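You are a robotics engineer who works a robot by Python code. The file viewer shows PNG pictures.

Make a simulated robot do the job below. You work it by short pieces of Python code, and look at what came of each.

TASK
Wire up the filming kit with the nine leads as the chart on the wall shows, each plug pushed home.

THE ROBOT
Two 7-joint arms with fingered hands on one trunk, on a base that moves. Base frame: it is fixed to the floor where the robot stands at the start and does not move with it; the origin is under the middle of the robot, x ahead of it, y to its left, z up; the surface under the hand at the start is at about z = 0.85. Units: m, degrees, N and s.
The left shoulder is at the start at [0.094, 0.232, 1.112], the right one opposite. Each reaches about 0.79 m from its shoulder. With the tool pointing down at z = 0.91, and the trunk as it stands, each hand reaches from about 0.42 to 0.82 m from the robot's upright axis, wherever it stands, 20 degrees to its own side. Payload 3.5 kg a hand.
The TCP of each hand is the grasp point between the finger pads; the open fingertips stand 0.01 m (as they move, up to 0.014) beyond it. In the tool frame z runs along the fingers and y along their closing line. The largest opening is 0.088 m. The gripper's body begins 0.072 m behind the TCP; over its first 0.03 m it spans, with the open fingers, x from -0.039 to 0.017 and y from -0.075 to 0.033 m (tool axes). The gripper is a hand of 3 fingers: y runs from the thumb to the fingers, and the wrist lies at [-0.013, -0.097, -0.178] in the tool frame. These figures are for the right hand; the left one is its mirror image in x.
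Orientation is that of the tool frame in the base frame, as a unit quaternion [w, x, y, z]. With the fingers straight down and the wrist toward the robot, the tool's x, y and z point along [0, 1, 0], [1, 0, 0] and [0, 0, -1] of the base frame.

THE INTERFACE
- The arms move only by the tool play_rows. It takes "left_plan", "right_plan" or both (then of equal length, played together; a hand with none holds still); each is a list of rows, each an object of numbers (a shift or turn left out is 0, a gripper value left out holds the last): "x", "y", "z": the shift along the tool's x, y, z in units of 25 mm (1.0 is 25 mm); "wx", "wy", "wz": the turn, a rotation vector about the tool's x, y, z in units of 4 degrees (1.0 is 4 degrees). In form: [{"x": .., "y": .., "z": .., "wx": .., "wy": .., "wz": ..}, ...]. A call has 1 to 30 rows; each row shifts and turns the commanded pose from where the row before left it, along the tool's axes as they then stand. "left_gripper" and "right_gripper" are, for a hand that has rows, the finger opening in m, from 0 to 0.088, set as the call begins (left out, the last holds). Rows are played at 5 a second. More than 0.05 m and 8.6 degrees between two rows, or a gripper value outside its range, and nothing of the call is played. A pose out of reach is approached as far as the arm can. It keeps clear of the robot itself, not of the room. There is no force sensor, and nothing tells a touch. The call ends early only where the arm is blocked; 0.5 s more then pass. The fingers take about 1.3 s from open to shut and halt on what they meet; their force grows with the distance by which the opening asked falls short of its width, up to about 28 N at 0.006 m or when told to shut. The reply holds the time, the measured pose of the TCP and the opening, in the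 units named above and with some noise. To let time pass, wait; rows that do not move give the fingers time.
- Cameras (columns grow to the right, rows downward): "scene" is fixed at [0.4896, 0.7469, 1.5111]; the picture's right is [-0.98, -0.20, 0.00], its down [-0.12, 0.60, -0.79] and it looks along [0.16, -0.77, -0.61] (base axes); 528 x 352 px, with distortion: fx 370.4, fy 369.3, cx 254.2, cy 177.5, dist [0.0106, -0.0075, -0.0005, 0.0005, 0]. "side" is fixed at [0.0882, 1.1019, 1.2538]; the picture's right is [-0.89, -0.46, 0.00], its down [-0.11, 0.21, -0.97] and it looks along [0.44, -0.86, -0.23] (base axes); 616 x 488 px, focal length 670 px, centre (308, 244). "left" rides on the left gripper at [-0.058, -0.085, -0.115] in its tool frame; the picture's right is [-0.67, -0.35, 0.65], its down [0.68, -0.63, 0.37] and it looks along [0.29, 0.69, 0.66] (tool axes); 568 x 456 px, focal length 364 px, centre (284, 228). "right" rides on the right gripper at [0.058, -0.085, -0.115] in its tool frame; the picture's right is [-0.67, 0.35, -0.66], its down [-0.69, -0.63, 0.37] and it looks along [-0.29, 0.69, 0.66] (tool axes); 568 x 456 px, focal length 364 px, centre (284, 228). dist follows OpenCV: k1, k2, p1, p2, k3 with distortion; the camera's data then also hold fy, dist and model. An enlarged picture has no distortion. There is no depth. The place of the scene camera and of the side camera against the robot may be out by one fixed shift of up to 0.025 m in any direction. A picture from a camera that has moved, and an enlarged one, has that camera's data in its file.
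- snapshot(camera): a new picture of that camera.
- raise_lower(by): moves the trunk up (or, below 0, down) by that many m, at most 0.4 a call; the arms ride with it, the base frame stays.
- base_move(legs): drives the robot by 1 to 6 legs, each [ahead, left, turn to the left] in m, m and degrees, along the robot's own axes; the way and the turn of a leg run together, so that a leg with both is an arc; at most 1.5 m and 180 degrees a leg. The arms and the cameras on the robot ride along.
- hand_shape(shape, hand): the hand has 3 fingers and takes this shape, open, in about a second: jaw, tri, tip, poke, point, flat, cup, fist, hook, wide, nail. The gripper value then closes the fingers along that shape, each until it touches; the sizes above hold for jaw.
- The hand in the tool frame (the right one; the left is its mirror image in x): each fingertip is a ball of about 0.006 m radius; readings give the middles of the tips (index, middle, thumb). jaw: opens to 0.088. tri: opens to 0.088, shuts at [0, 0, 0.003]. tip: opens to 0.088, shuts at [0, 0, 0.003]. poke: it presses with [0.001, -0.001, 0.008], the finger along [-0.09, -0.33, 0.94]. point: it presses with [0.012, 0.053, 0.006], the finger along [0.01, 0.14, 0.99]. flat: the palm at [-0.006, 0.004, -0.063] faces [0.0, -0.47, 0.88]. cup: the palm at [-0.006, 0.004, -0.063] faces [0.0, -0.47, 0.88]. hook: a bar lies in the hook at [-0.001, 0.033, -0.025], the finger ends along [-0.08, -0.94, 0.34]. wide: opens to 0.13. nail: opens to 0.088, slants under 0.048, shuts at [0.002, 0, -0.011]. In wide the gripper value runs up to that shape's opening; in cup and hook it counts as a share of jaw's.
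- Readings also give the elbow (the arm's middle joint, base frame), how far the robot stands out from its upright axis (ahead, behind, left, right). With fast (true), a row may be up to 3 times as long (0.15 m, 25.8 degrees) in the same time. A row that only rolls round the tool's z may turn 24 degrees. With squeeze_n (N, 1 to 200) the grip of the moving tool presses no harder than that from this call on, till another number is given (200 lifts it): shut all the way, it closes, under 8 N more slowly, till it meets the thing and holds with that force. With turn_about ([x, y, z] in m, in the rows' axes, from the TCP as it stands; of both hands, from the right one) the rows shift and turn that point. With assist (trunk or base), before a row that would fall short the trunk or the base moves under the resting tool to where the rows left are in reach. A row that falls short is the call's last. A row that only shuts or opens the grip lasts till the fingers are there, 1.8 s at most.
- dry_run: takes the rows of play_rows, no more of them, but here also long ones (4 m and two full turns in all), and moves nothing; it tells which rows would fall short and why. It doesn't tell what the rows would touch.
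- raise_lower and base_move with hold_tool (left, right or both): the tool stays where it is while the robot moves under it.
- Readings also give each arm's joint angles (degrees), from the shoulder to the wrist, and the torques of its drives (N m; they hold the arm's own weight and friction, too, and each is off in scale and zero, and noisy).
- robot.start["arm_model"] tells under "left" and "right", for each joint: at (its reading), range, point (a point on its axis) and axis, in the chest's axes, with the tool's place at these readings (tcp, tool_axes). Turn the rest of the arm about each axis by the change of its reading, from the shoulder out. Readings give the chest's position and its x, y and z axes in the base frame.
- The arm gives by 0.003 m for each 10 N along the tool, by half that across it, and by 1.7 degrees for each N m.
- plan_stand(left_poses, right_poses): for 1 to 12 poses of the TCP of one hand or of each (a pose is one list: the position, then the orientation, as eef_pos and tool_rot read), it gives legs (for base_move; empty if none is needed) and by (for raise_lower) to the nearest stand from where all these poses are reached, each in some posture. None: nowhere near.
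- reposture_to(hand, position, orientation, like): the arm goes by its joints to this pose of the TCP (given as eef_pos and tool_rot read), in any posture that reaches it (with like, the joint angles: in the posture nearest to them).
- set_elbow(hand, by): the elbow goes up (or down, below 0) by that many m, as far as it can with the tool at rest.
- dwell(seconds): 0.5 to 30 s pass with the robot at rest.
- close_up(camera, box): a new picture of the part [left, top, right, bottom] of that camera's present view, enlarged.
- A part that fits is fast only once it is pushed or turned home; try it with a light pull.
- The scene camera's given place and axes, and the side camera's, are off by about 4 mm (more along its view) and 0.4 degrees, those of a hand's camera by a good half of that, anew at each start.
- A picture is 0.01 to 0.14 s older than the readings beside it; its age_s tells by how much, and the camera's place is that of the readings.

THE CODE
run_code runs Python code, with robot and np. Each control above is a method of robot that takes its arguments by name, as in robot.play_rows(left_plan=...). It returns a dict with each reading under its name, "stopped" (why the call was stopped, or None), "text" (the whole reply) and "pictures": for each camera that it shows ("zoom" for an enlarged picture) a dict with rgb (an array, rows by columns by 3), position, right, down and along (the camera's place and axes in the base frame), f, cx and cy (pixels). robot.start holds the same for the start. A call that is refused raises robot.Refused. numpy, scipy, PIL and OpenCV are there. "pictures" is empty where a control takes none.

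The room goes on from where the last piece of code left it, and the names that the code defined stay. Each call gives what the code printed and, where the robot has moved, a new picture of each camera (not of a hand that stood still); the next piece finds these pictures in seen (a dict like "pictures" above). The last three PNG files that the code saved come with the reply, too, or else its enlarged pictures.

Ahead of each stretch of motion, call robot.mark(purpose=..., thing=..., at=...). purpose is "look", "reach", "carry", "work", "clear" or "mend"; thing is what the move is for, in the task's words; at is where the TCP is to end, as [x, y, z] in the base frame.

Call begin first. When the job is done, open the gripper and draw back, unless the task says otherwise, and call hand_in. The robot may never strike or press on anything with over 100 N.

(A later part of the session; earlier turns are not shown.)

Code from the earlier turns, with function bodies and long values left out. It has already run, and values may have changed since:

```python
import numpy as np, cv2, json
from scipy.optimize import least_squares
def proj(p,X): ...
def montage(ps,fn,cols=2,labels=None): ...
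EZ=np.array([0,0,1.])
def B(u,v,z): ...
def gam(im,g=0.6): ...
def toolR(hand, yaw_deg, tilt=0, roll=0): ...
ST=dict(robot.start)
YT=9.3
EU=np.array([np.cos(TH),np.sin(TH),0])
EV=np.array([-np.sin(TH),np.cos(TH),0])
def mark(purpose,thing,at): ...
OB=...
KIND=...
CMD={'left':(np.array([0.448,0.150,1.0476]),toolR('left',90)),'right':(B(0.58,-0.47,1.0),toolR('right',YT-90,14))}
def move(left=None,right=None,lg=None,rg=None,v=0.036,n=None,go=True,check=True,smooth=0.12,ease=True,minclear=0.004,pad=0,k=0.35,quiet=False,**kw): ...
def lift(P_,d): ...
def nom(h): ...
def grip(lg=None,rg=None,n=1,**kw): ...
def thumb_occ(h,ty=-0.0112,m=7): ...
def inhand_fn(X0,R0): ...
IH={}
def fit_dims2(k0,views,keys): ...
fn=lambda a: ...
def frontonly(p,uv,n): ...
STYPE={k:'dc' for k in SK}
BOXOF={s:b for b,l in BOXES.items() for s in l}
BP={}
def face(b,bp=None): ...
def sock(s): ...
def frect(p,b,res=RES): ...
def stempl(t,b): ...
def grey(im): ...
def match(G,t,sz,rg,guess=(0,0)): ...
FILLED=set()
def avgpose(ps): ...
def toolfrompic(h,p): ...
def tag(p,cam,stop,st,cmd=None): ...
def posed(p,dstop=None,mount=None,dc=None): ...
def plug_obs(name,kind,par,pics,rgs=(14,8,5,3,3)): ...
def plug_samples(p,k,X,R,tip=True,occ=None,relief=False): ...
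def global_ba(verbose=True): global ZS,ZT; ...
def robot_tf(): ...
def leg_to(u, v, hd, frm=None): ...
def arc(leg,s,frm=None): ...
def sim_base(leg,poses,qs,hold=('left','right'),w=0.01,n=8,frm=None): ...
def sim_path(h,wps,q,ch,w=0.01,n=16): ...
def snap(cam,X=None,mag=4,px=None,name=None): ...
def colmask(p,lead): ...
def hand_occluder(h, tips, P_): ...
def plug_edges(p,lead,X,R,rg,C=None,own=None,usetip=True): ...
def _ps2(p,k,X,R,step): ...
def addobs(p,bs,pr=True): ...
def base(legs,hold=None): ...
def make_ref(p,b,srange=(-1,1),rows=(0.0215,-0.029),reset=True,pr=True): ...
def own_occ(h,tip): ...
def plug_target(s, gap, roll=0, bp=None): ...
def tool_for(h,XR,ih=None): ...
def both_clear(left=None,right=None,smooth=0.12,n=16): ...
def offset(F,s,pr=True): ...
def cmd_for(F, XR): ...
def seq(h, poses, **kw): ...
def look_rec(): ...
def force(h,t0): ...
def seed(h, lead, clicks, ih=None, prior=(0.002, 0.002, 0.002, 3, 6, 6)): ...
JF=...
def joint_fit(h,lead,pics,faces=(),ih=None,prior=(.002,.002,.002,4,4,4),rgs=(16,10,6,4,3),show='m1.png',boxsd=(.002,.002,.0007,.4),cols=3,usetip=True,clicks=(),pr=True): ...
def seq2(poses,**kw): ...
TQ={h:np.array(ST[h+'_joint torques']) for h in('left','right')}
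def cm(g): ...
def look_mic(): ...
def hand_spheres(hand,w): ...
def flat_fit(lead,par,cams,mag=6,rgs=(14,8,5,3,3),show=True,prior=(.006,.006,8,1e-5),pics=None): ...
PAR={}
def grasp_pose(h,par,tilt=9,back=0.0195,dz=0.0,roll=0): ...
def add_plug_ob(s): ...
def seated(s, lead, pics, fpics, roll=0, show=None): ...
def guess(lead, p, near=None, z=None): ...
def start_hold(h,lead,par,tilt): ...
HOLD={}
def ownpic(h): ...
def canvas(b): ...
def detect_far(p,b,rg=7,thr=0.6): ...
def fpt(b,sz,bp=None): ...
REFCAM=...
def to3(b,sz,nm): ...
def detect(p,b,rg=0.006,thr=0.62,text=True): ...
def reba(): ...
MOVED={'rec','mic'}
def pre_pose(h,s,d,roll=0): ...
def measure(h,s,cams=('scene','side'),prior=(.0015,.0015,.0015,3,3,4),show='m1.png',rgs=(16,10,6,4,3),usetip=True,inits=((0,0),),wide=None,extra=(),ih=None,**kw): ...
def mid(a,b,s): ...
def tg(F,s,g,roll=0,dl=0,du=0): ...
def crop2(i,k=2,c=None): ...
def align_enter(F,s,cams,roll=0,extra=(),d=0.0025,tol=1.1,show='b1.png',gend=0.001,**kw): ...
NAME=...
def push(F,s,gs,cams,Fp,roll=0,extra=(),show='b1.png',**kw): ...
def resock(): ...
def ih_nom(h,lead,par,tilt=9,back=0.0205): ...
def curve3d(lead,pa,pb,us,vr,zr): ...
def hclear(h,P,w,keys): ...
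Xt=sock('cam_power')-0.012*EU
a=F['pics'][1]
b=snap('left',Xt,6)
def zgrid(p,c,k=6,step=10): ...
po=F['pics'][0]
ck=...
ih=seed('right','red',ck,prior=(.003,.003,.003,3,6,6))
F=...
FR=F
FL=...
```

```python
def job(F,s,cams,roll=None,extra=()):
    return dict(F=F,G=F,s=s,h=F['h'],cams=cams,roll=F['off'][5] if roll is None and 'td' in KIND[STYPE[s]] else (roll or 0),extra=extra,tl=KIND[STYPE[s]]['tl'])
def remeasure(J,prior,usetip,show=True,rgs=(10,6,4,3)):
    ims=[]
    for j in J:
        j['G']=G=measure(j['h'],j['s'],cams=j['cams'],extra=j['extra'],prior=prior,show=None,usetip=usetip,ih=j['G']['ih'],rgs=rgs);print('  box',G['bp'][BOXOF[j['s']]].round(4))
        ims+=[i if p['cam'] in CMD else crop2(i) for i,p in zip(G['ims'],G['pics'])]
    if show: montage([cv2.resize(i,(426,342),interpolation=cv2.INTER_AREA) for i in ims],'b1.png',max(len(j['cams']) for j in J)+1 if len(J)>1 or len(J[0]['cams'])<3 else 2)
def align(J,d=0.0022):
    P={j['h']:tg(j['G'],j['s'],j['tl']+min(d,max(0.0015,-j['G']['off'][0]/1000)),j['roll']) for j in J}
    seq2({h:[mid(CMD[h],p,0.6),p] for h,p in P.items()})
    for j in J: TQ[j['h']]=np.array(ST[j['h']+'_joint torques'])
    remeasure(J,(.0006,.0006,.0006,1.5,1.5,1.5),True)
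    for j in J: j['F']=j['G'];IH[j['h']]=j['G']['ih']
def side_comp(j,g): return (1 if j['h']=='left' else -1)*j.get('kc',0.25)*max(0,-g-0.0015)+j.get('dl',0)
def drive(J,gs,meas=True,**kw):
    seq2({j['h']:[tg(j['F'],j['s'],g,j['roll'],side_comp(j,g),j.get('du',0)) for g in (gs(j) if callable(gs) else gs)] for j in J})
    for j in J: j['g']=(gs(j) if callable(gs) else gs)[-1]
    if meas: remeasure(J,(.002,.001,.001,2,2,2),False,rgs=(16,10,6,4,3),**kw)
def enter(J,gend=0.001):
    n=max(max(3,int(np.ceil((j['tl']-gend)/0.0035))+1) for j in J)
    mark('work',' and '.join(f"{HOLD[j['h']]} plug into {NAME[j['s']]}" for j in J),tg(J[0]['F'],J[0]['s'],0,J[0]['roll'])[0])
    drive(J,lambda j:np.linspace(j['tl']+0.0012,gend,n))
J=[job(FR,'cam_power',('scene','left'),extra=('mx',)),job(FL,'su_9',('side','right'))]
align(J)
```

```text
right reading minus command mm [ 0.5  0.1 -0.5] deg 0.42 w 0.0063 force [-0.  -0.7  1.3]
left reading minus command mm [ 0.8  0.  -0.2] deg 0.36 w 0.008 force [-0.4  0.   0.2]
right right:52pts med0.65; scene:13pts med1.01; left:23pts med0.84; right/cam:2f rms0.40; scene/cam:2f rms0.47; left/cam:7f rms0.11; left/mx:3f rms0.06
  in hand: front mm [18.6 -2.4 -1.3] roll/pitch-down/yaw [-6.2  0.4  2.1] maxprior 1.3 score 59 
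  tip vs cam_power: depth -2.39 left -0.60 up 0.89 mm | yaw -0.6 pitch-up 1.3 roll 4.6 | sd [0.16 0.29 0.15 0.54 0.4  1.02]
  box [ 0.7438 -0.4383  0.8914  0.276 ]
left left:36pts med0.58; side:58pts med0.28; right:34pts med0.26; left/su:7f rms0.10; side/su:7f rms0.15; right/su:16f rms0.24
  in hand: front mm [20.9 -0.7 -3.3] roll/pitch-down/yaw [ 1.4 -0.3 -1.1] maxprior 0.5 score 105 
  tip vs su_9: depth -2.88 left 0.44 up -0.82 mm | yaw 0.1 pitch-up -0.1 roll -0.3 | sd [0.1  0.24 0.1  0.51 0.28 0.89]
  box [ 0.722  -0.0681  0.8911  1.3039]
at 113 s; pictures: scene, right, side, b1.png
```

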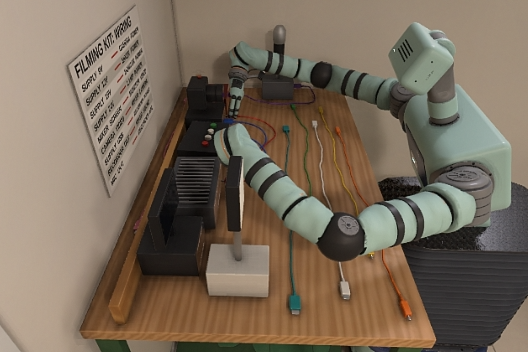

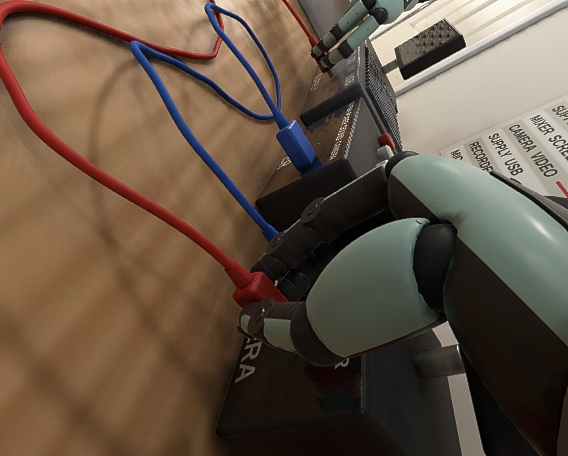

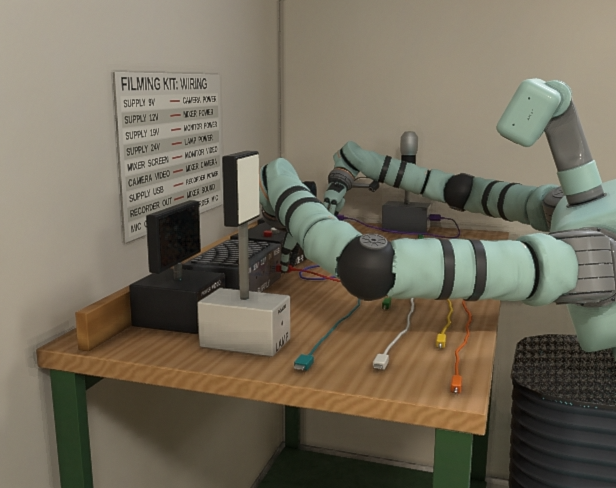

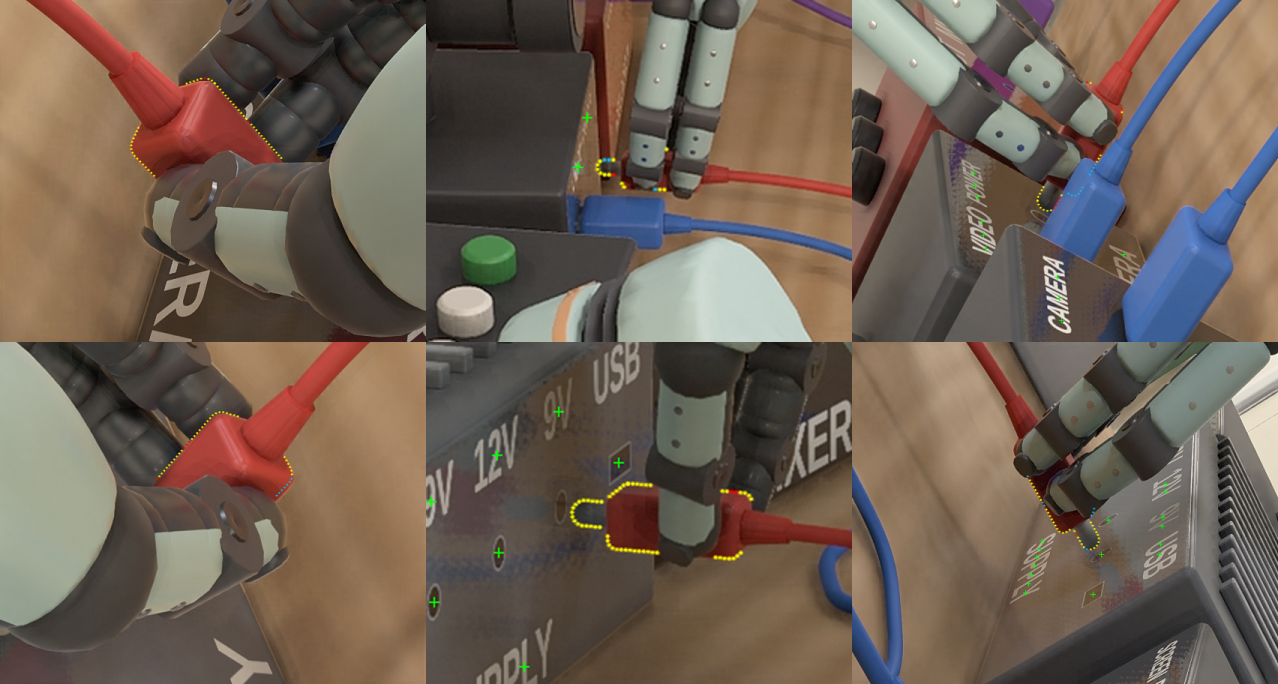

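```python
enter(J)
```

```text
right reading minus command mm [-3.1 -1.   1.2] deg 0.31 w 0.0063 force [ 7.7  0.5 -1.7]
left reading minus command mm [-1.8 -0.8  0.7] deg 0.1 w 0.0081 force [ 8.2  0.5 -0.5]
right right:48pts med0.33; left:2pts med0.17; right/cam:2f rms0.07; scene/cam:2f rms0.09; left/cam:5f rms0.10; left/mx:3f rms0.04
  in hand: front mm [16.9 -3.3 -0.9] roll/pitch-down/yaw [-5.6  2.1  1.5] maxprior 0.5 score 43 
  tip vs cam_power: depth 1.79 left -2.93 up 3.44 mm | yaw -0.4 pitch-up -2.1 roll 5.6 | sd [0.34 0.57 0.41 1.18 0.96 1.12]
  box [ 0.7444 -0.4376  0.8909  0.3444]
left left:40pts med0.79; side:38pts med0.33; right:20pts med0.28; left/su:8f rms0.09; side/su:7f rms0.20; right/su:11f rms0.17
  in hand: front mm [19.  -0.1 -4.2] roll/pitch-down/yaw [ 0.6  3.4 -0.5] maxprior 0.4 score 74 
  tip vs su_9: depth 4.32 left -0.65 up -0.07 mm | yaw 0.3 pitch-up -3.5 roll -1.1 | sd [0.12 0.32 0.16 0.63 0.39 1.02]
  box [ 0.7217 -0.0681  0.8912  1.3369]
at 114 s; pictures: scene, right, left, side, b1.png
```

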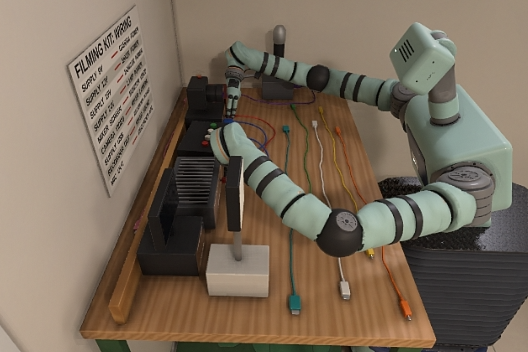

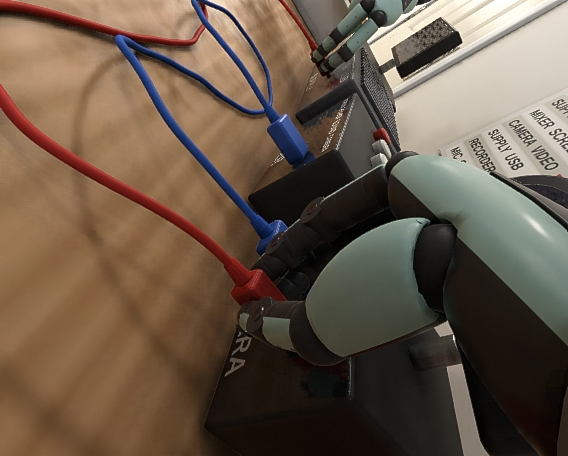

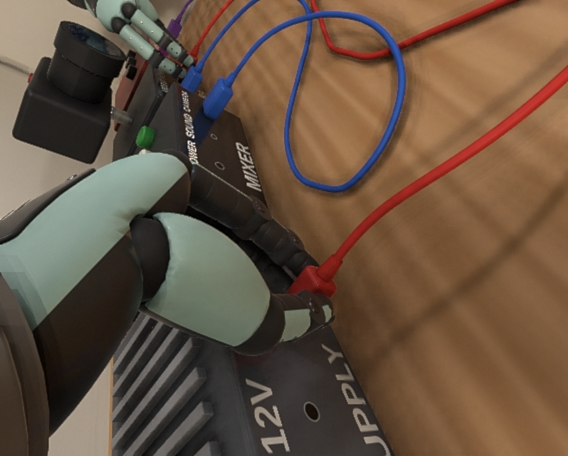

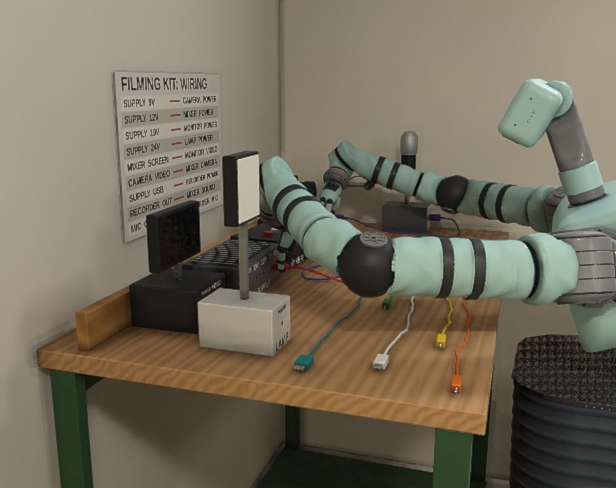

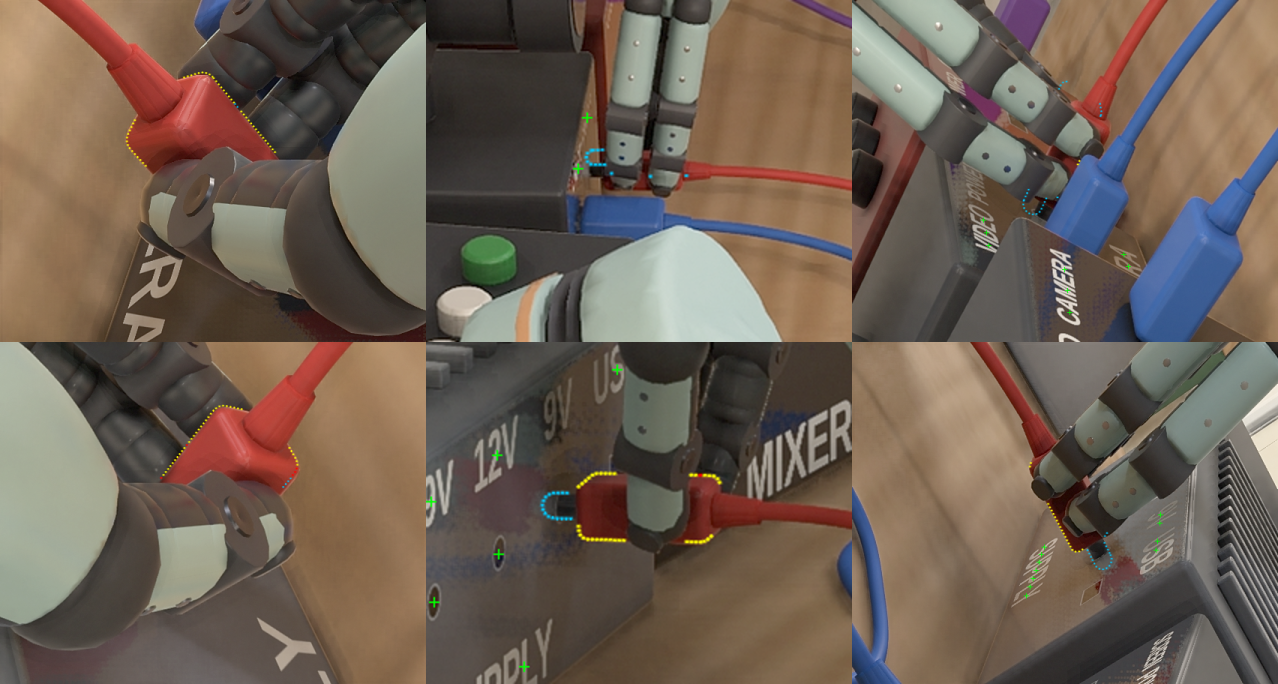

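```python
G=J[0]['G'];a=G['pics'][1];b=snap('left',sock('cam_power')-0.005*EU,6)
Xs=sock('cam_power');ua=proj(posed(a),Xs);ub=proj(posed(b),Xs);print(ua,ub)
ia=zgrid(a,ua+[15,0],6);ib=zgrid(b,ub,3,20)
montage([ia,ib],'b2.png',2)
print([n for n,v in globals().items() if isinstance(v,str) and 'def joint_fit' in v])
```

```text
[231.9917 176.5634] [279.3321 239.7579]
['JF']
at 114 s; pictures: b2.png
```

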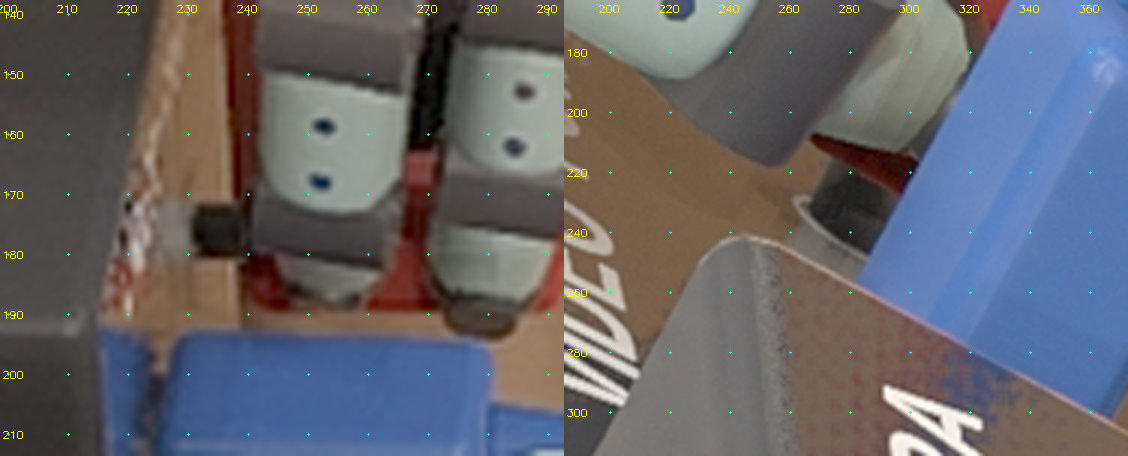

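```python
INSOCK={}
JF2=JF.replace("np.tile(boxsd,len(bl))];nc=","np.tile(boxsd,len(bl)),0.002];nc=")
JF2=JF2.replace("""            if len(P3): r.append(np.where(ist,0.7,1)*np.sum((np.atleast_2d(proj(Q[id(p)],P3@R.T+X))-t)*n,1)/1.2)""",
"""            if len(P3): r.append(np.where(ist,0.7,1)*np.sum((np.atleast_2d(proj(Q[id(p)],P3@R.T+X+(los*z[-1]*pri[-1] if p['cam']==h else 0)))-t)*n,1)/1.2)
        s_=INSOCK.get(h)
        if s_ and BOXOF[s_] in bp:
            Xs,Rs=plug_target(s_,0,0,bp[BOXOF[s_]]);a_=Rs.T@(X-Xs);d_=Rs.T@R[:,0];r2.append((a_-d_*a_[0]/d_[0])[1:]/0.0002)""")
JF2=JF2.replace("    z=np.zeros(len(pri));tips=","    los=tool0[1]@(X0-0.025*R0[:,0]-MOUNT[h][0]);los/=np.linalg.norm(los)\n    z=np.zeros(len(pri));tips=")
JF2=JF2.replace("e=plug_edges(q,lead,X,R,","e=plug_edges(q,lead,X+(los*z[-1]*pri[-1] if p['cam']==h else 0),R,")
JF2=JF2.replace("uv=np.atleast_2d(proj(q,P3@R.T+X));e=","uv=np.atleast_2d(proj(q,P3@R.T+X+(los*z[-1]*pri[-1] if p['cam']==h else 0)));e=")
JF2=JF2.replace("maxprior {np.abs(z[6:]).max():.1f}","maxprior {np.abs(z[6:-1]).max():.1f} los {z[-1]*2:.1f}")
exec(JF2)
for j in J: INSOCK[j['h']]=j['s']
J[0]['G']=J[0]['F']
remeasure(J[:1],(.002,.001,.001,2,2,2),False,rgs=(16,10,6,4,3),show=False)
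drive(J,(-0.002,-0.005,-0.007))
```

```text
right right:48pts med0.31; scene:6pts med0.49; left:6pts med0.24; right/cam:2f rms0.28; scene/cam:2f rms0.17; left/cam:5f rms0.08; left/mx:3f rms0.06
  in hand: front mm [18.1 -2.2 -2.4] roll/pitch-down/yaw [-5.8  1.7  1. ] maxprior 1.5 los -2.5 score 48 
  tip vs cam_power: depth 4.66 left -0.01 up -0.01 mm | yaw -0.8 pitch-up -1.8 roll 5.4 | sd [0.18 0.2  0.19 0.56 0.38 1.09]
  box [ 0.7437 -0.4385  0.8913  0.212 ]
right reading minus command mm [-3.  -1.1  0.8] deg 0.38 w 0.0063 force [15.2 -1.3 -1.3]
left reading minus command mm [-4.8 -2.2  1.4] deg 0.12 w 0.0084 force [11.6  2.7  0.1]
right right:50pts med0.21; scene:5pts med0.28; left:7pts med0.11; right/cam:1f rms0.12; left/cam:3f rms0.12; left/mx:3f rms0.06
  in hand: front mm [16.2 -1.6 -2.7] roll/pitch-down/yaw [-5.1  1.4  2.1] maxprior 1.1 los -2.8 score 54 
  tip vs cam_power: depth 9.94 left 0.06 up -0.17 mm | yaw 0.3 pitch-up -1.3 roll 6.1 | sd [0.2  0.24 0.22 0.61 0.43 1.01]
  box [ 0.7438 -0.4391  0.8911  0.3545]
left left:42pts med0.49; side:39pts med0.38; right:23pts med0.38; left/su:8f rms0.15; side/su:7f rms0.21; right/su:8f rms0.13
  in hand: front mm [17.2 -0.1 -5.4] roll/pitch-down/yaw [ 0.6  6.1 -0.8] maxprior 0.7 los -3.6 score 79 
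  tip vs su_9: depth 8.88 left -0.20 up -0.50 mm | yaw -0.3 pitch-up -6.1 roll -1.1 | sd [0.14 0.21 0.14 0.47 0.34 0.93]
  box [ 0.7215 -0.0684  0.8908  1.3252]
at 116 s; pictures: scene, right, left, side, b1.png
```

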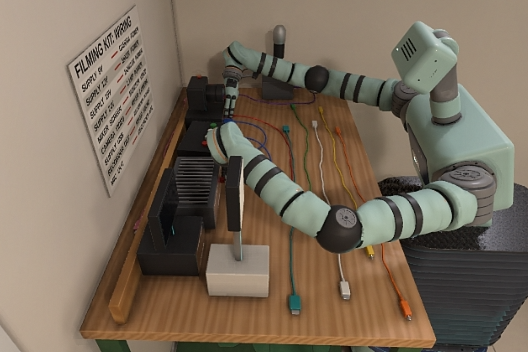

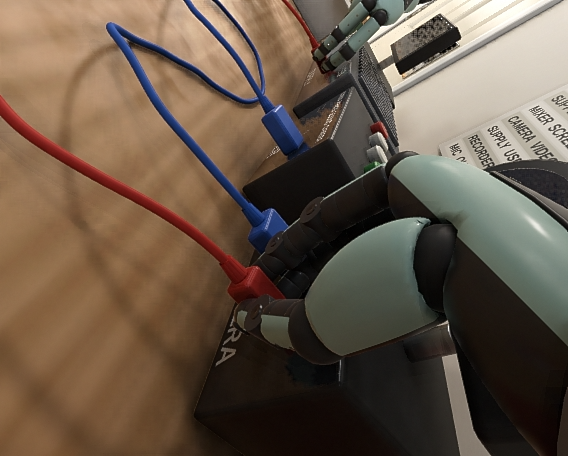

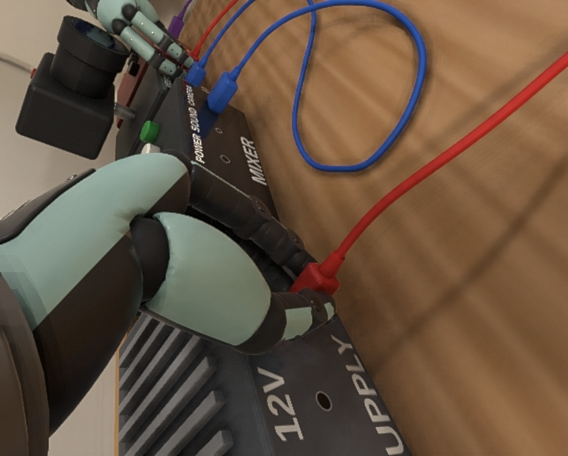

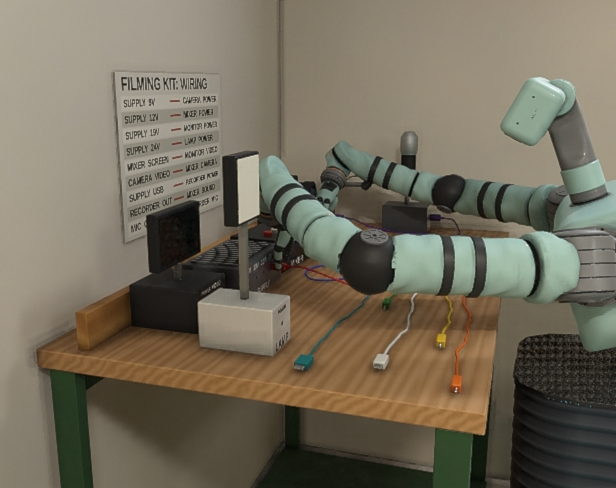

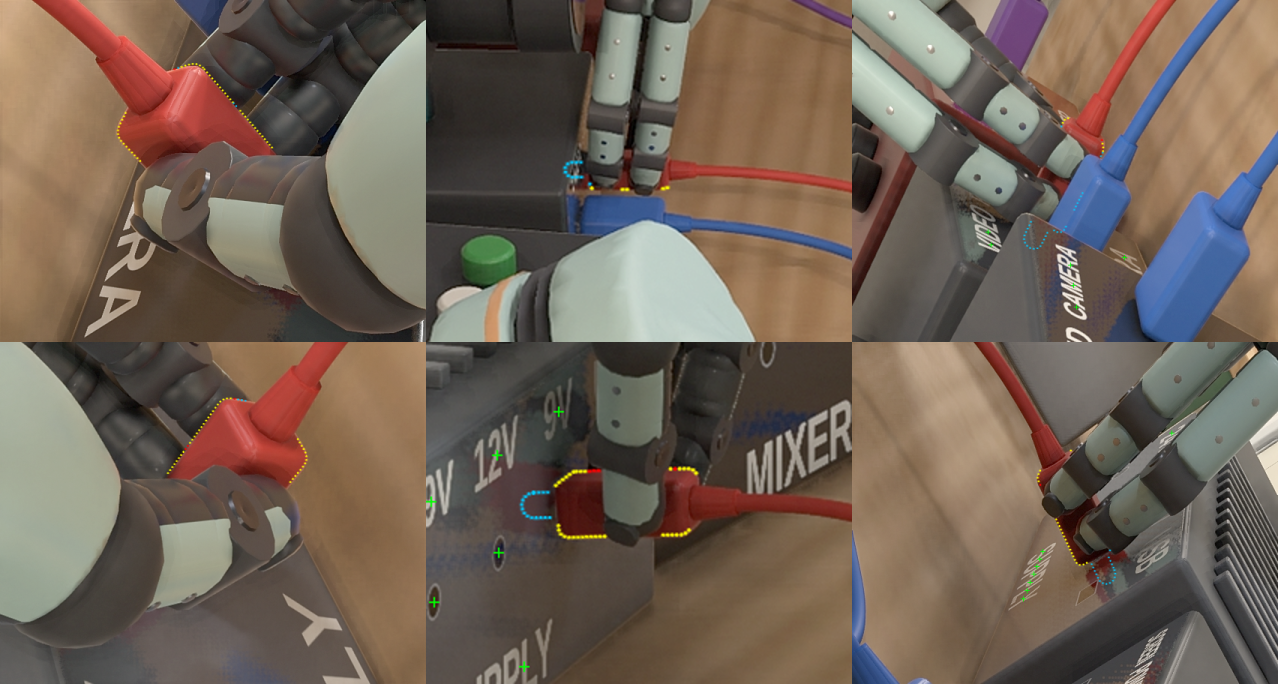

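```python
KIND['dc'].update(W=0.0125,H=0.0125,L=0.030)
jr,jl=J
seq2({'left':[tg(jl['F'],'su_9',g,jl['roll'],dl,du) for g,dl,du in((-0.0075,0.0015,-0.0012),(-0.009,0.0016,-0.0024))],'right':[tg(jr['F'],'cam_power',g,jr['roll'],dl) for g,dl in((-0.004,-0.0006),(-0.001,0))]})
remeasure(J,(.002,.001,.001,2,2,2),False,rgs=(16,10,6,4,3))
```

```text
left reading minus command mm [-4.2 -0.3  1.6] deg 0.08 w 0.0087 force [16.1  3.3 -2.2]
right reading minus command mm [ 1.5 -1.3  1. ] deg 0.52 w 0.0057 force [-3.6  0.9 -0.6]
right right:49pts med0.31; scene:1pts med0.58; left:4pts med0.30; right/cam:1f rms0.19; left/cam:4f rms0.20; left/mx:3f rms0.10
  in hand: front mm [19.5 -1.1 -2.9] roll/pitch-down/yaw [-5.3  0.7  2.8] maxprior 0.9 los -0.3 score 45 
  tip vs cam_power: depth 9.99 left 0.13 up -0.01 mm | yaw 0.5 pitch-up -0.4 roll 5.9 | sd [0.19 0.25 0.23 0.67 0.51 1.08]
  box [ 0.7447 -0.4383  0.8911  0.4346]
left left:49pts med0.43; side:34pts med0.37; right:21pts med0.50; left/su:8f rms0.14; side/su:7f rms0.19; right/su:8f rms0.16
  in hand: front mm [16.7 -0.5 -4. ] roll/pitch-down/yaw [ 0.5  1.3 -1.4] maxprior 0.7 los -1.4 score 80 
  tip vs su_9: depth 9.82 left -0.17 up -0.15 mm | yaw -0.6 pitch-up -1.2 roll -1.3 | sd [0.15 0.2  0.15 0.47 0.36 0.95]
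  box [ 0.7221 -0.0676  0.8909  1.3218]
at 117 s; pictures: scene, side, b1.png
```

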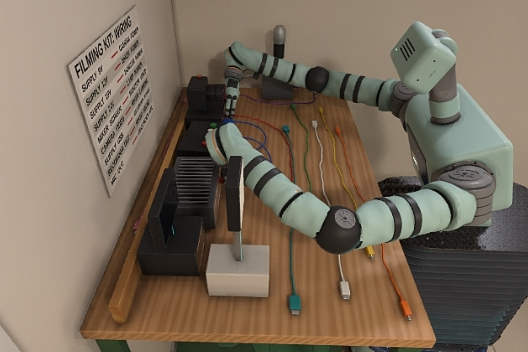

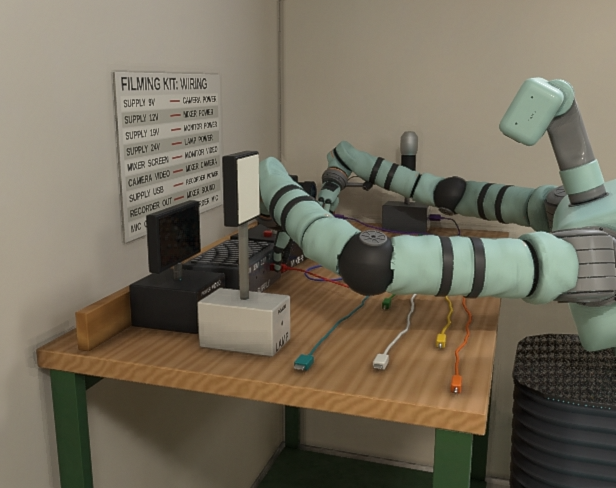

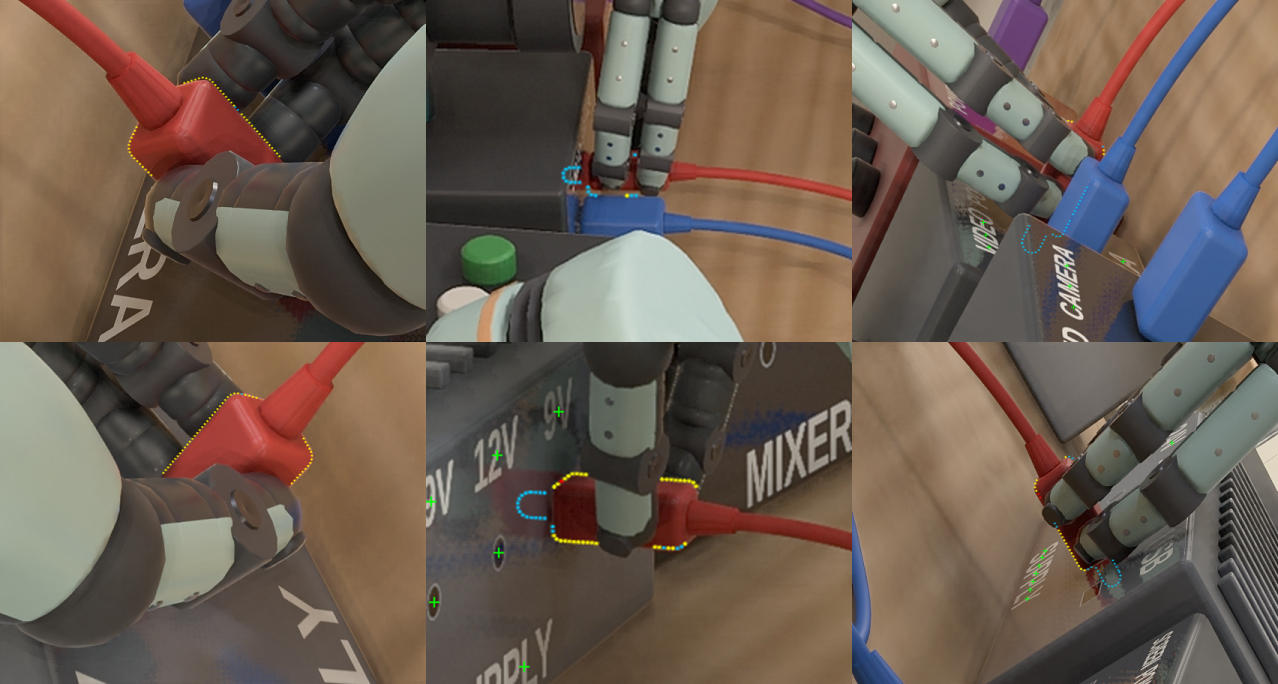

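```python
mark('work','light pull on red plug in SUPPLY 9V',tg(jl['F'],'su_9',-0.001)[0])
seq2({'left':[tg(jl['F'],'su_9',g,jl['roll'],dl,du) for g,dl,du in((-0.005,0.0006,-0.0015),(-0.001,0,-0.0006))]})
remeasure([jl],(.002,.001,.001,2,2,2),False,rgs=(16,10,6,4,3),show=False)
def release(J,ws):
    mark('clear',' and '.join(f"{HOLD[j['h']]} plug in {NAME[j['s']]}" for j in J),CMD[J[0]['h']][0])
    grip(**{('lg' if j['h']=='left' else 'rg'):w for j,w in zip(J,ws)})
    for j in J:
        HOLD[j['h']]=None;INSOCK.pop(j['h'],None);FILLED.add(j['s']);b=BOXOF[j['s']];d=j['G']['bp'][b]-BP[b]
        if np.abs(d[:2]).max()>0.0012 or abs(d[3])>0.35: BP[b]=BP[b]+d*[1,1,0,1];MOVED.add(b);print(b,'moved',d.round(4))
        resock();add_plug_ob(j['s'])
if jl['G']['off'][0]>9.3:
    release(J,(0.019,0.026))
    a=snap('scene',B(0.55,-0.35,0.86),2.2);b=snap('right',px=(200,150),mag=1.5);c=snap('left',px=(400,150),mag=1.4)
    montage([a,b,c,snap('right',sock('cam_video')-0.012*EU,5)],'b2.png',2)
```

```text
left reading minus command mm [1.1 0.1 0.3] deg 0.31 w 0.0087 force [-4.5 -0.5  0.7]
left left:46pts med0.42; side:36pts med0.30; right:20pts med0.42; left/su:8f rms0.13; side/su:7f rms0.20; right/su:7f rms0.13
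  in hand: front mm [19.2 -0.2 -3.8] roll/pitch-down/yaw [ 1.7  1.4 -1.9] maxprior 0.8 los -0.6 score 81 
  tip vs su_9: depth 9.61 left -0.24 up -0.14 mm | yaw -0.9 pitch-up -1.3 roll 0.0 | sd [0.16 0.21 0.14 0.49 0.36 0.91]
  box [ 0.7213 -0.0682  0.8911  1.311 ]
left w 0.0251 [[-0.0054, 0.0185, 0.0033], [0.0099, 0.0191, 0.0031], [0.0006, -0.0206, 0.003]] at [ 0.7029 -0.1071  0.895 ] vs cmd mm [0.7 0.2 0. ]
right w 0.0173 [[0.0051, 0.0157, 0.0032], [-0.0097, 0.0161, 0.0042], [0.0002, -0.0172, 0.0026]] at [ 0.7261 -0.4557  0.8945] vs cmd mm [ 0.4 -1.3 -0.3]
at 120 s; pictures: scene, right, left, side, b2.png
```

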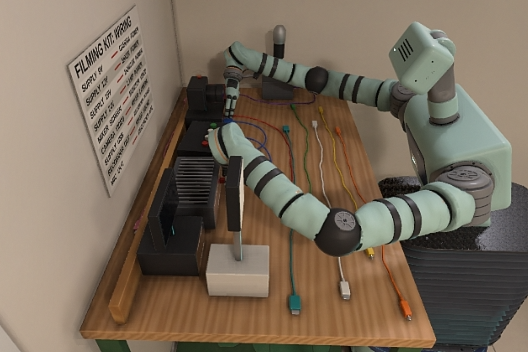

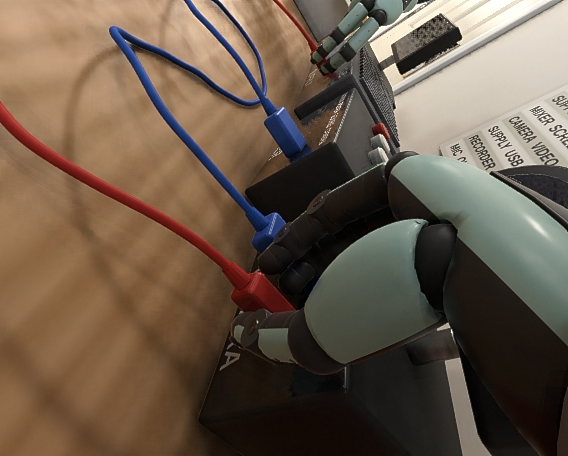

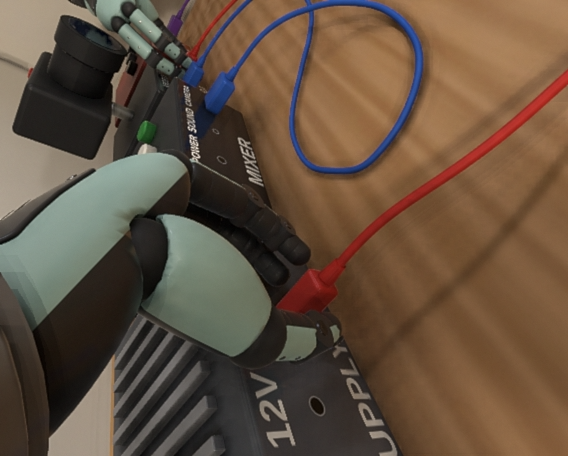

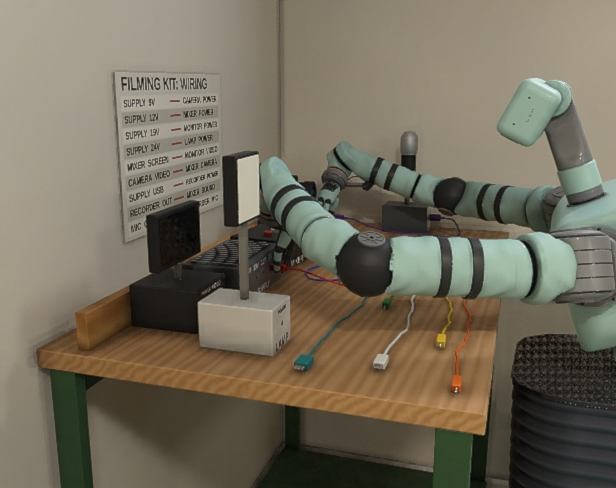

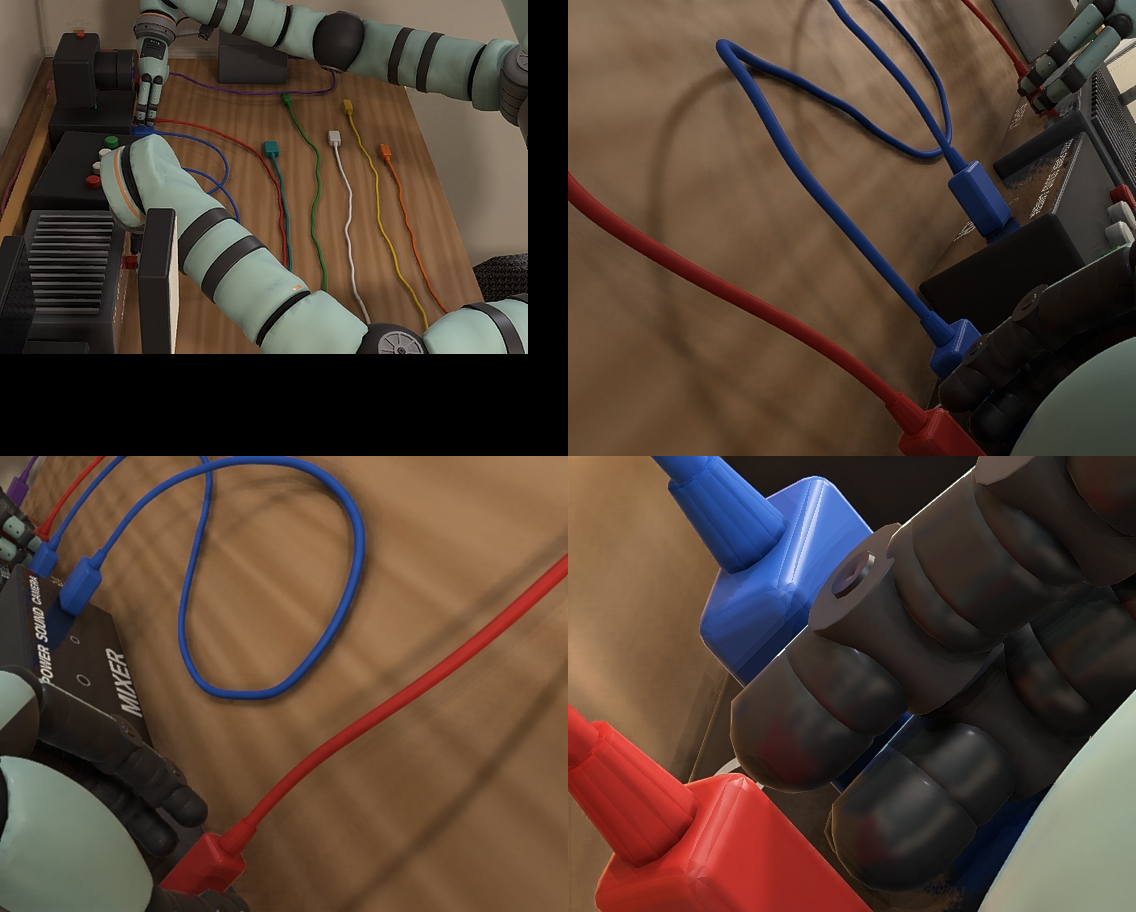

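```python
print(OB['lamp'],OB['pole'],OB['panel'],BP['lamp'])
OB0={k:OB[k] for k in('lamp','pole','panel')}
def setlamp(du,dv):
    for k,b in OB0.items(): OB[k]=(b[0]+du,b[1]+du,b[2]+dv,b[3]+dv,b[4],b[5])
ihR={'hdmi':ih_nom('right','teal',[0.5,-0.45,-90],9,0.021),'dc':ih_nom('right','red',[0.5,-0.45,-90],9,0.021)}
ihL={'hdmi':ih_nom('left','teal',[0.5,0.2,90],9,0.021),'dc':ih_nom('left','red',[0.5,0.2,90],9,0.021)}
for du,dv in((0,0),(0,0.03),(0,0.042),(-0.02,0.038),(0.015,0.04)):
    setlamp(du,dv);print('shift',du,dv)
    for s,rolls in(('mon_video',(0,)),('mon_power',(0,10,20))):
        for roll in rolls:
            o=[]
            for g in(0.03,0.016,0.0):
                P=tool_for('right',plug_target(s,g,roll),ihR[STYPE[s]]);d=hclear('right',P,0.016 if STYPE[s]=='hdmi' else 0.01,['lamp','pole','panel']);o.append(min(d.items(),key=lambda a:a[1]))
            print('  ',s,roll,o)
setlamp(0,0)
```

```text
(0.594, 0.714, 0.142, 0.213, 0.85, 0.924) (0.647, 0.662, 0.17, 0.185, 0.92, 1.05) (0.641, 0.665, 0.138, 0.222, 1.043, 1.144) [ 0.5931  0.1799  0.891  -0.    ]
shift 0 0
   mon_video 0 [('lamp', 0.0033), ('lamp', 0.0032), ('lamp', 0.0059)]
   mon_power 0 [('lamp', -0.0075), ('lamp', -0.0075), ('lamp', -0.0075)]
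   mon_power 10 [('lamp', -0.0073), ('lamp', -0.0073), ('lamp', -0.0073)]
   mon_power 20 [('lamp', -0.0073), ('lamp', -0.0073), ('lamp', -0.0073)]
shift 0 0.03
   mon_video 0 [('lamp', 0.033), ('lamp', 0.0329), ('lamp', 0.034)]
   mon_power 0 [('lamp', -0.0027), ('lamp', -0.0028), ('lamp', -0.0004)]
   mon_power 10 [('lamp', 0.0056), ('lamp', 0.0055), ('lamp', 0.0061)]
   mon_power 20 [('lamp', 0.0119), ('lamp', 0.0118), ('lamp', 0.0125)]
shift 0 0.042
   mon_video 0 [('lamp', 0.045), ('lamp', 0.0449), ('lamp', 0.0457)]
   mon_power 0 [('lamp', 0.0089), ('lamp', 0.0088), ('lamp', 0.0114)]
   mon_power 10 [('lamp', 0.0165), ('lamp', 0.0164), ('lamp', 0.0179)]
   mon_power 20 [('lamp', 0.0238), ('lamp', 0.0237), ('lamp', 0.0245)]
shift -0.02 0.038
   mon_video 0 [('lamp', 0.041), ('lamp', 0.0429), ('lamp', 0.0447)]
   mon_power 0 [('lamp', 0.0049), ('lamp', 0.0078), ('lamp', 0.0101)]
   mon_power 10 [('lamp', 0.0127), ('lamp', 0.0141), ('lamp', 0.0158)]
   mon_power 20 [('lamp', 0.0199), ('lamp', 0.0206), ('lamp', 0.0226)]
shift 0.015 0.04
   mon_video 0 [('lamp', 0.043), ('lamp', 0.0429), ('lamp', 0.0428)]
   mon_power 0 [('lamp', 0.0069), ('lamp', 0.0068), ('lamp', 0.0067)]
   mon_power 10 [('lamp', 0.0146), ('lamp', 0.0145), ('lamp', 0.0144)]
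   mon_power 20 [('lamp', 0.0219), ('lamp', 0.0218), ('lamp', 0.0216)]
at 120 s; pictures: none, as the robot has not moved
```

```python
pL,imL=flat_fit('teal',[0.5426,0.244,90],['scene','side']);pR,imR=flat_fit('teal',[0.5385,-0.449,-90],['scene','left'])
PAR['tealL'],PAR['tealR']=pL,pR
GL=grasp_pose('left',pL,9,0.021);GR=grasp_pose('right',pR,9,0.021)
for dv in(0,0.037):
    setlamp(0,dv);print(dv,[hclear('left',lift(GL,z),0.032,['lamp','pole','panel']) for z in(0,0.03,0.06)])
setlamp(0,0)
sp=snap('scene',GR[0],6);sl=snap('left',GR[0],3);ss=snap('side',GR[0],6)
print(curve3d('red',posed(sp),posed(sl),(0.56,0.58,0.60,0.63,0.66),(-0.52,-0.36),(0.852,0.90)))
montage([sp,sl,crop2(imL[0]),crop2(imL[1])],'b2.png',2)
```

```text
teal [ 0.5413  0.248  89.6144] [70, 73]
teal [  0.5373  -0.4505 -87.4584] [30, 0]
0 [{'lamp': 0.01, 'pole': 0.0723, 'panel': 0.1175}, {'lamp': 0.01, 'pole': 0.0677, 'panel': 0.0955}, {'lamp': 0.0163, 'pole': 0.0677, 'panel': 0.0782}]
0.037 [{'lamp': 0.0068, 'pole': 0.065, 'panel': 0.1175}, {'lamp': 0.0068, 'pole': 0.0606, 'panel': 0.0955}, {'lamp': 0.0153, 'pole': 0.0606, 'panel': 0.0782}]
code105:11: RuntimeWarning: invalid value encountered in scalar divide
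  w=sc**3;out.append((round(u,3),round(float(V.ravel()@w/w.sum()),4),round(float(Z.ravel()@w/w.sum()),4),round(float(sc.max()),2)))
[(0.56, nan, nan, 0.0), (0.58, nan, nan, 0.0), (0.6, nan, nan, 0.0), (0.63, nan, nan, 0.0), (0.66, -0.4684, 0.8795, 0.89)]
at 120 s; pictures: b2.png
```

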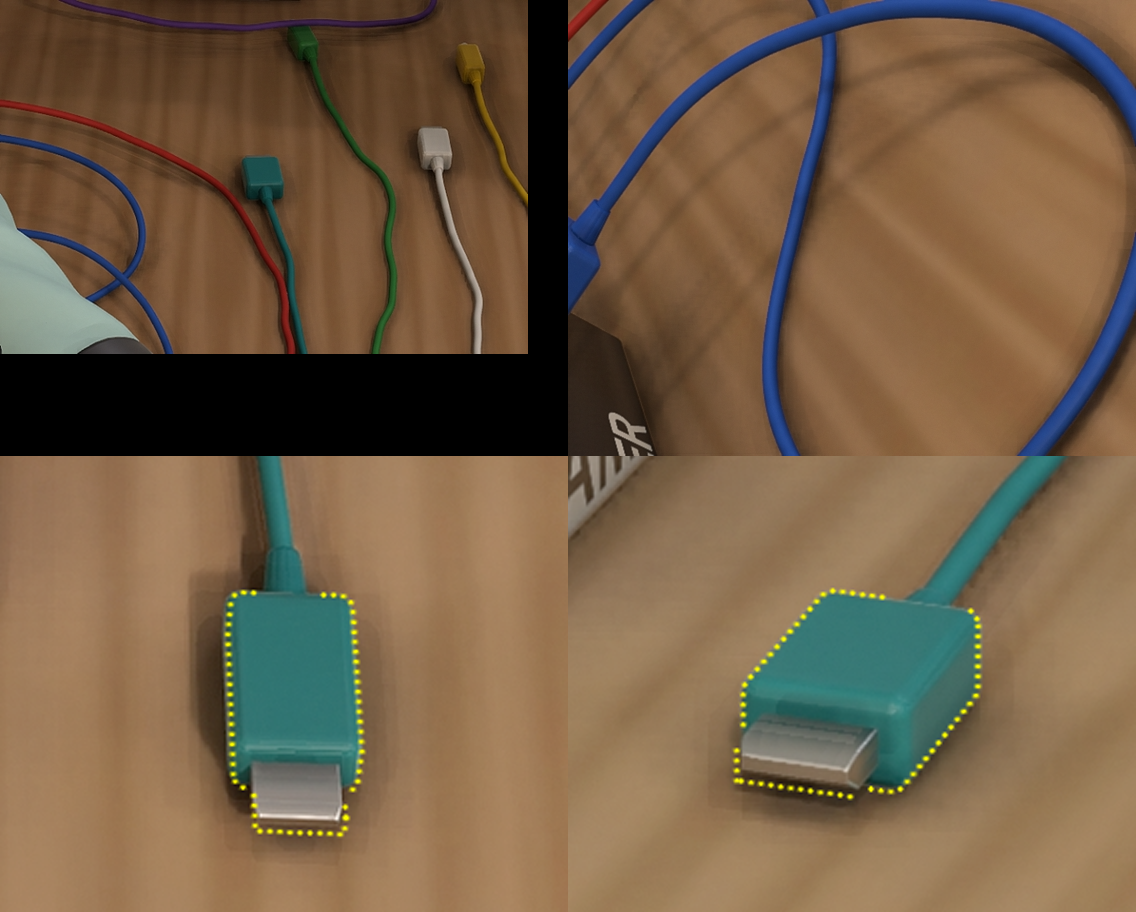

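```python
pl=snap('side',sock('lamp'),6);make_ref(pl,'lamp');REFCAM['lamp']='side'
def boxfit(b,pics,sd=(.004,.004,.0003,1.0),bp0=None):
    bp0=np.array(BP[b] if bp0 is None else bp0);old=BP[b].copy();BP[b]=bp0.copy()
    FD=[(posed(p),detect(posed(p),b)) for p in pics];BP[b]=old;sd=np.array(sd)
    f=lambda z:np.concatenate([(np.atleast_2d(proj(q,fpt(b,np.array([o[0] for o in d]),bp0+z*sd)))-np.array([o[1] for o in d])).ravel() for q,d in FD if d]+[z])
    so=least_squares(f,np.zeros(4));print(b,(bp0+so.x*sd).round(4),[len(d) for q,d in FD],'rms',np.sqrt((so.fun[:-4]**2).mean()).round(2));return bp0+so.x*sd
print(REFCAM)
Rp=toolR('left',YT+82.5,18);tipm=np.array([0.0045,0,0.003])
def pushpose(vface): return (B(0.654,vface-0.0065,0.873)-Rp@tipm,Rp)
P0=pushpose(0.142-0.010);P1=pushpose(0.142+0.037+0.002)
print(hclear('left',P0,0.05,['lamp','pole','panel','mon','supply','screen']));setlamp(0,0.039);print(hclear('left',P1,0.05,['lamp','pole','panel','mon','supply','screen']));setlamp(0,0)
cl,cr=CMD['left'],CMD['right']
wL=[(cl[0]-0.016*EU+0.024*EZ,cl[1]),(B(0.655,-0.06,0.945),toolR('left',YT+15,10)),(B(0.645,0.05,0.91),toolR('left',YT+65,16)),P0]
HR=(GR[0]-0.015*EV+0.035*EZ,GR[1])
wR=[(cr[0]-0.016*EU+0.022*EZ,cr[1]),(B(0.665,-0.46,0.945),toolR('right',YT-8,9,4)),(B(0.58,-0.45,0.935),toolR('right',YT-58,9)),HR]
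move(left=wL,right=wR,go=False)
lampref=[snap('scene',B(0.654,0.19,0.9),4),snap('side',B(0.654,0.19,0.9),4)]
```

```text
lamp 6 patches; anchor [0.05 0.01] [[0.05, 0.01]]
{'rec': array([ 0.4983, -0.1585,  1.0855]), 'mx': array([ 0.3941, -0.2354,  1.2211]), 'su': array([0.3594, 0.0914, 1.1651]), 'cam': array([ 0.5523, -0.3027,  1.0944]), 'mon': array([0.3615, 0.0926, 1.2648]), 'mic': array([ 0.4737, -0.6152,  1.0244]), 'lamp': 'side'}
{'lamp': 0.0107, 'pole': 0.0501, 'panel': 0.0384, 'mon': 0.0353, 'supply': 0.0613, 'screen': 0.0969}
{'lamp': 0.0007, 'pole': 0.0404, 'panel': 0.0339, 'mon': 0.0353, 'supply': 0.1039, 'screen': 0.0969}
left: hand (0.0027, 'supply', 0, 0) arm (0.0397, 'panel', 9, 0) joint margin (31, 4, 14) ikerr 0.0001 end [100.  87. -68. 112.  90. -89.  69.] sw -86
right: hand (-0.0007, 'plug_cam_power', 24, 0) arm (0.0412, 'michead', 9, 3) joint margin (12, 4, 17) ikerr 0.0002 end [  94.   89.  -51.  132.  104. -103.   93.] sw 89
18 rows; ['every row is in reach']
at 120 s; pictures: scene, side, 754_zoom.png, 756_zoom.png, 757_zoom.png
```

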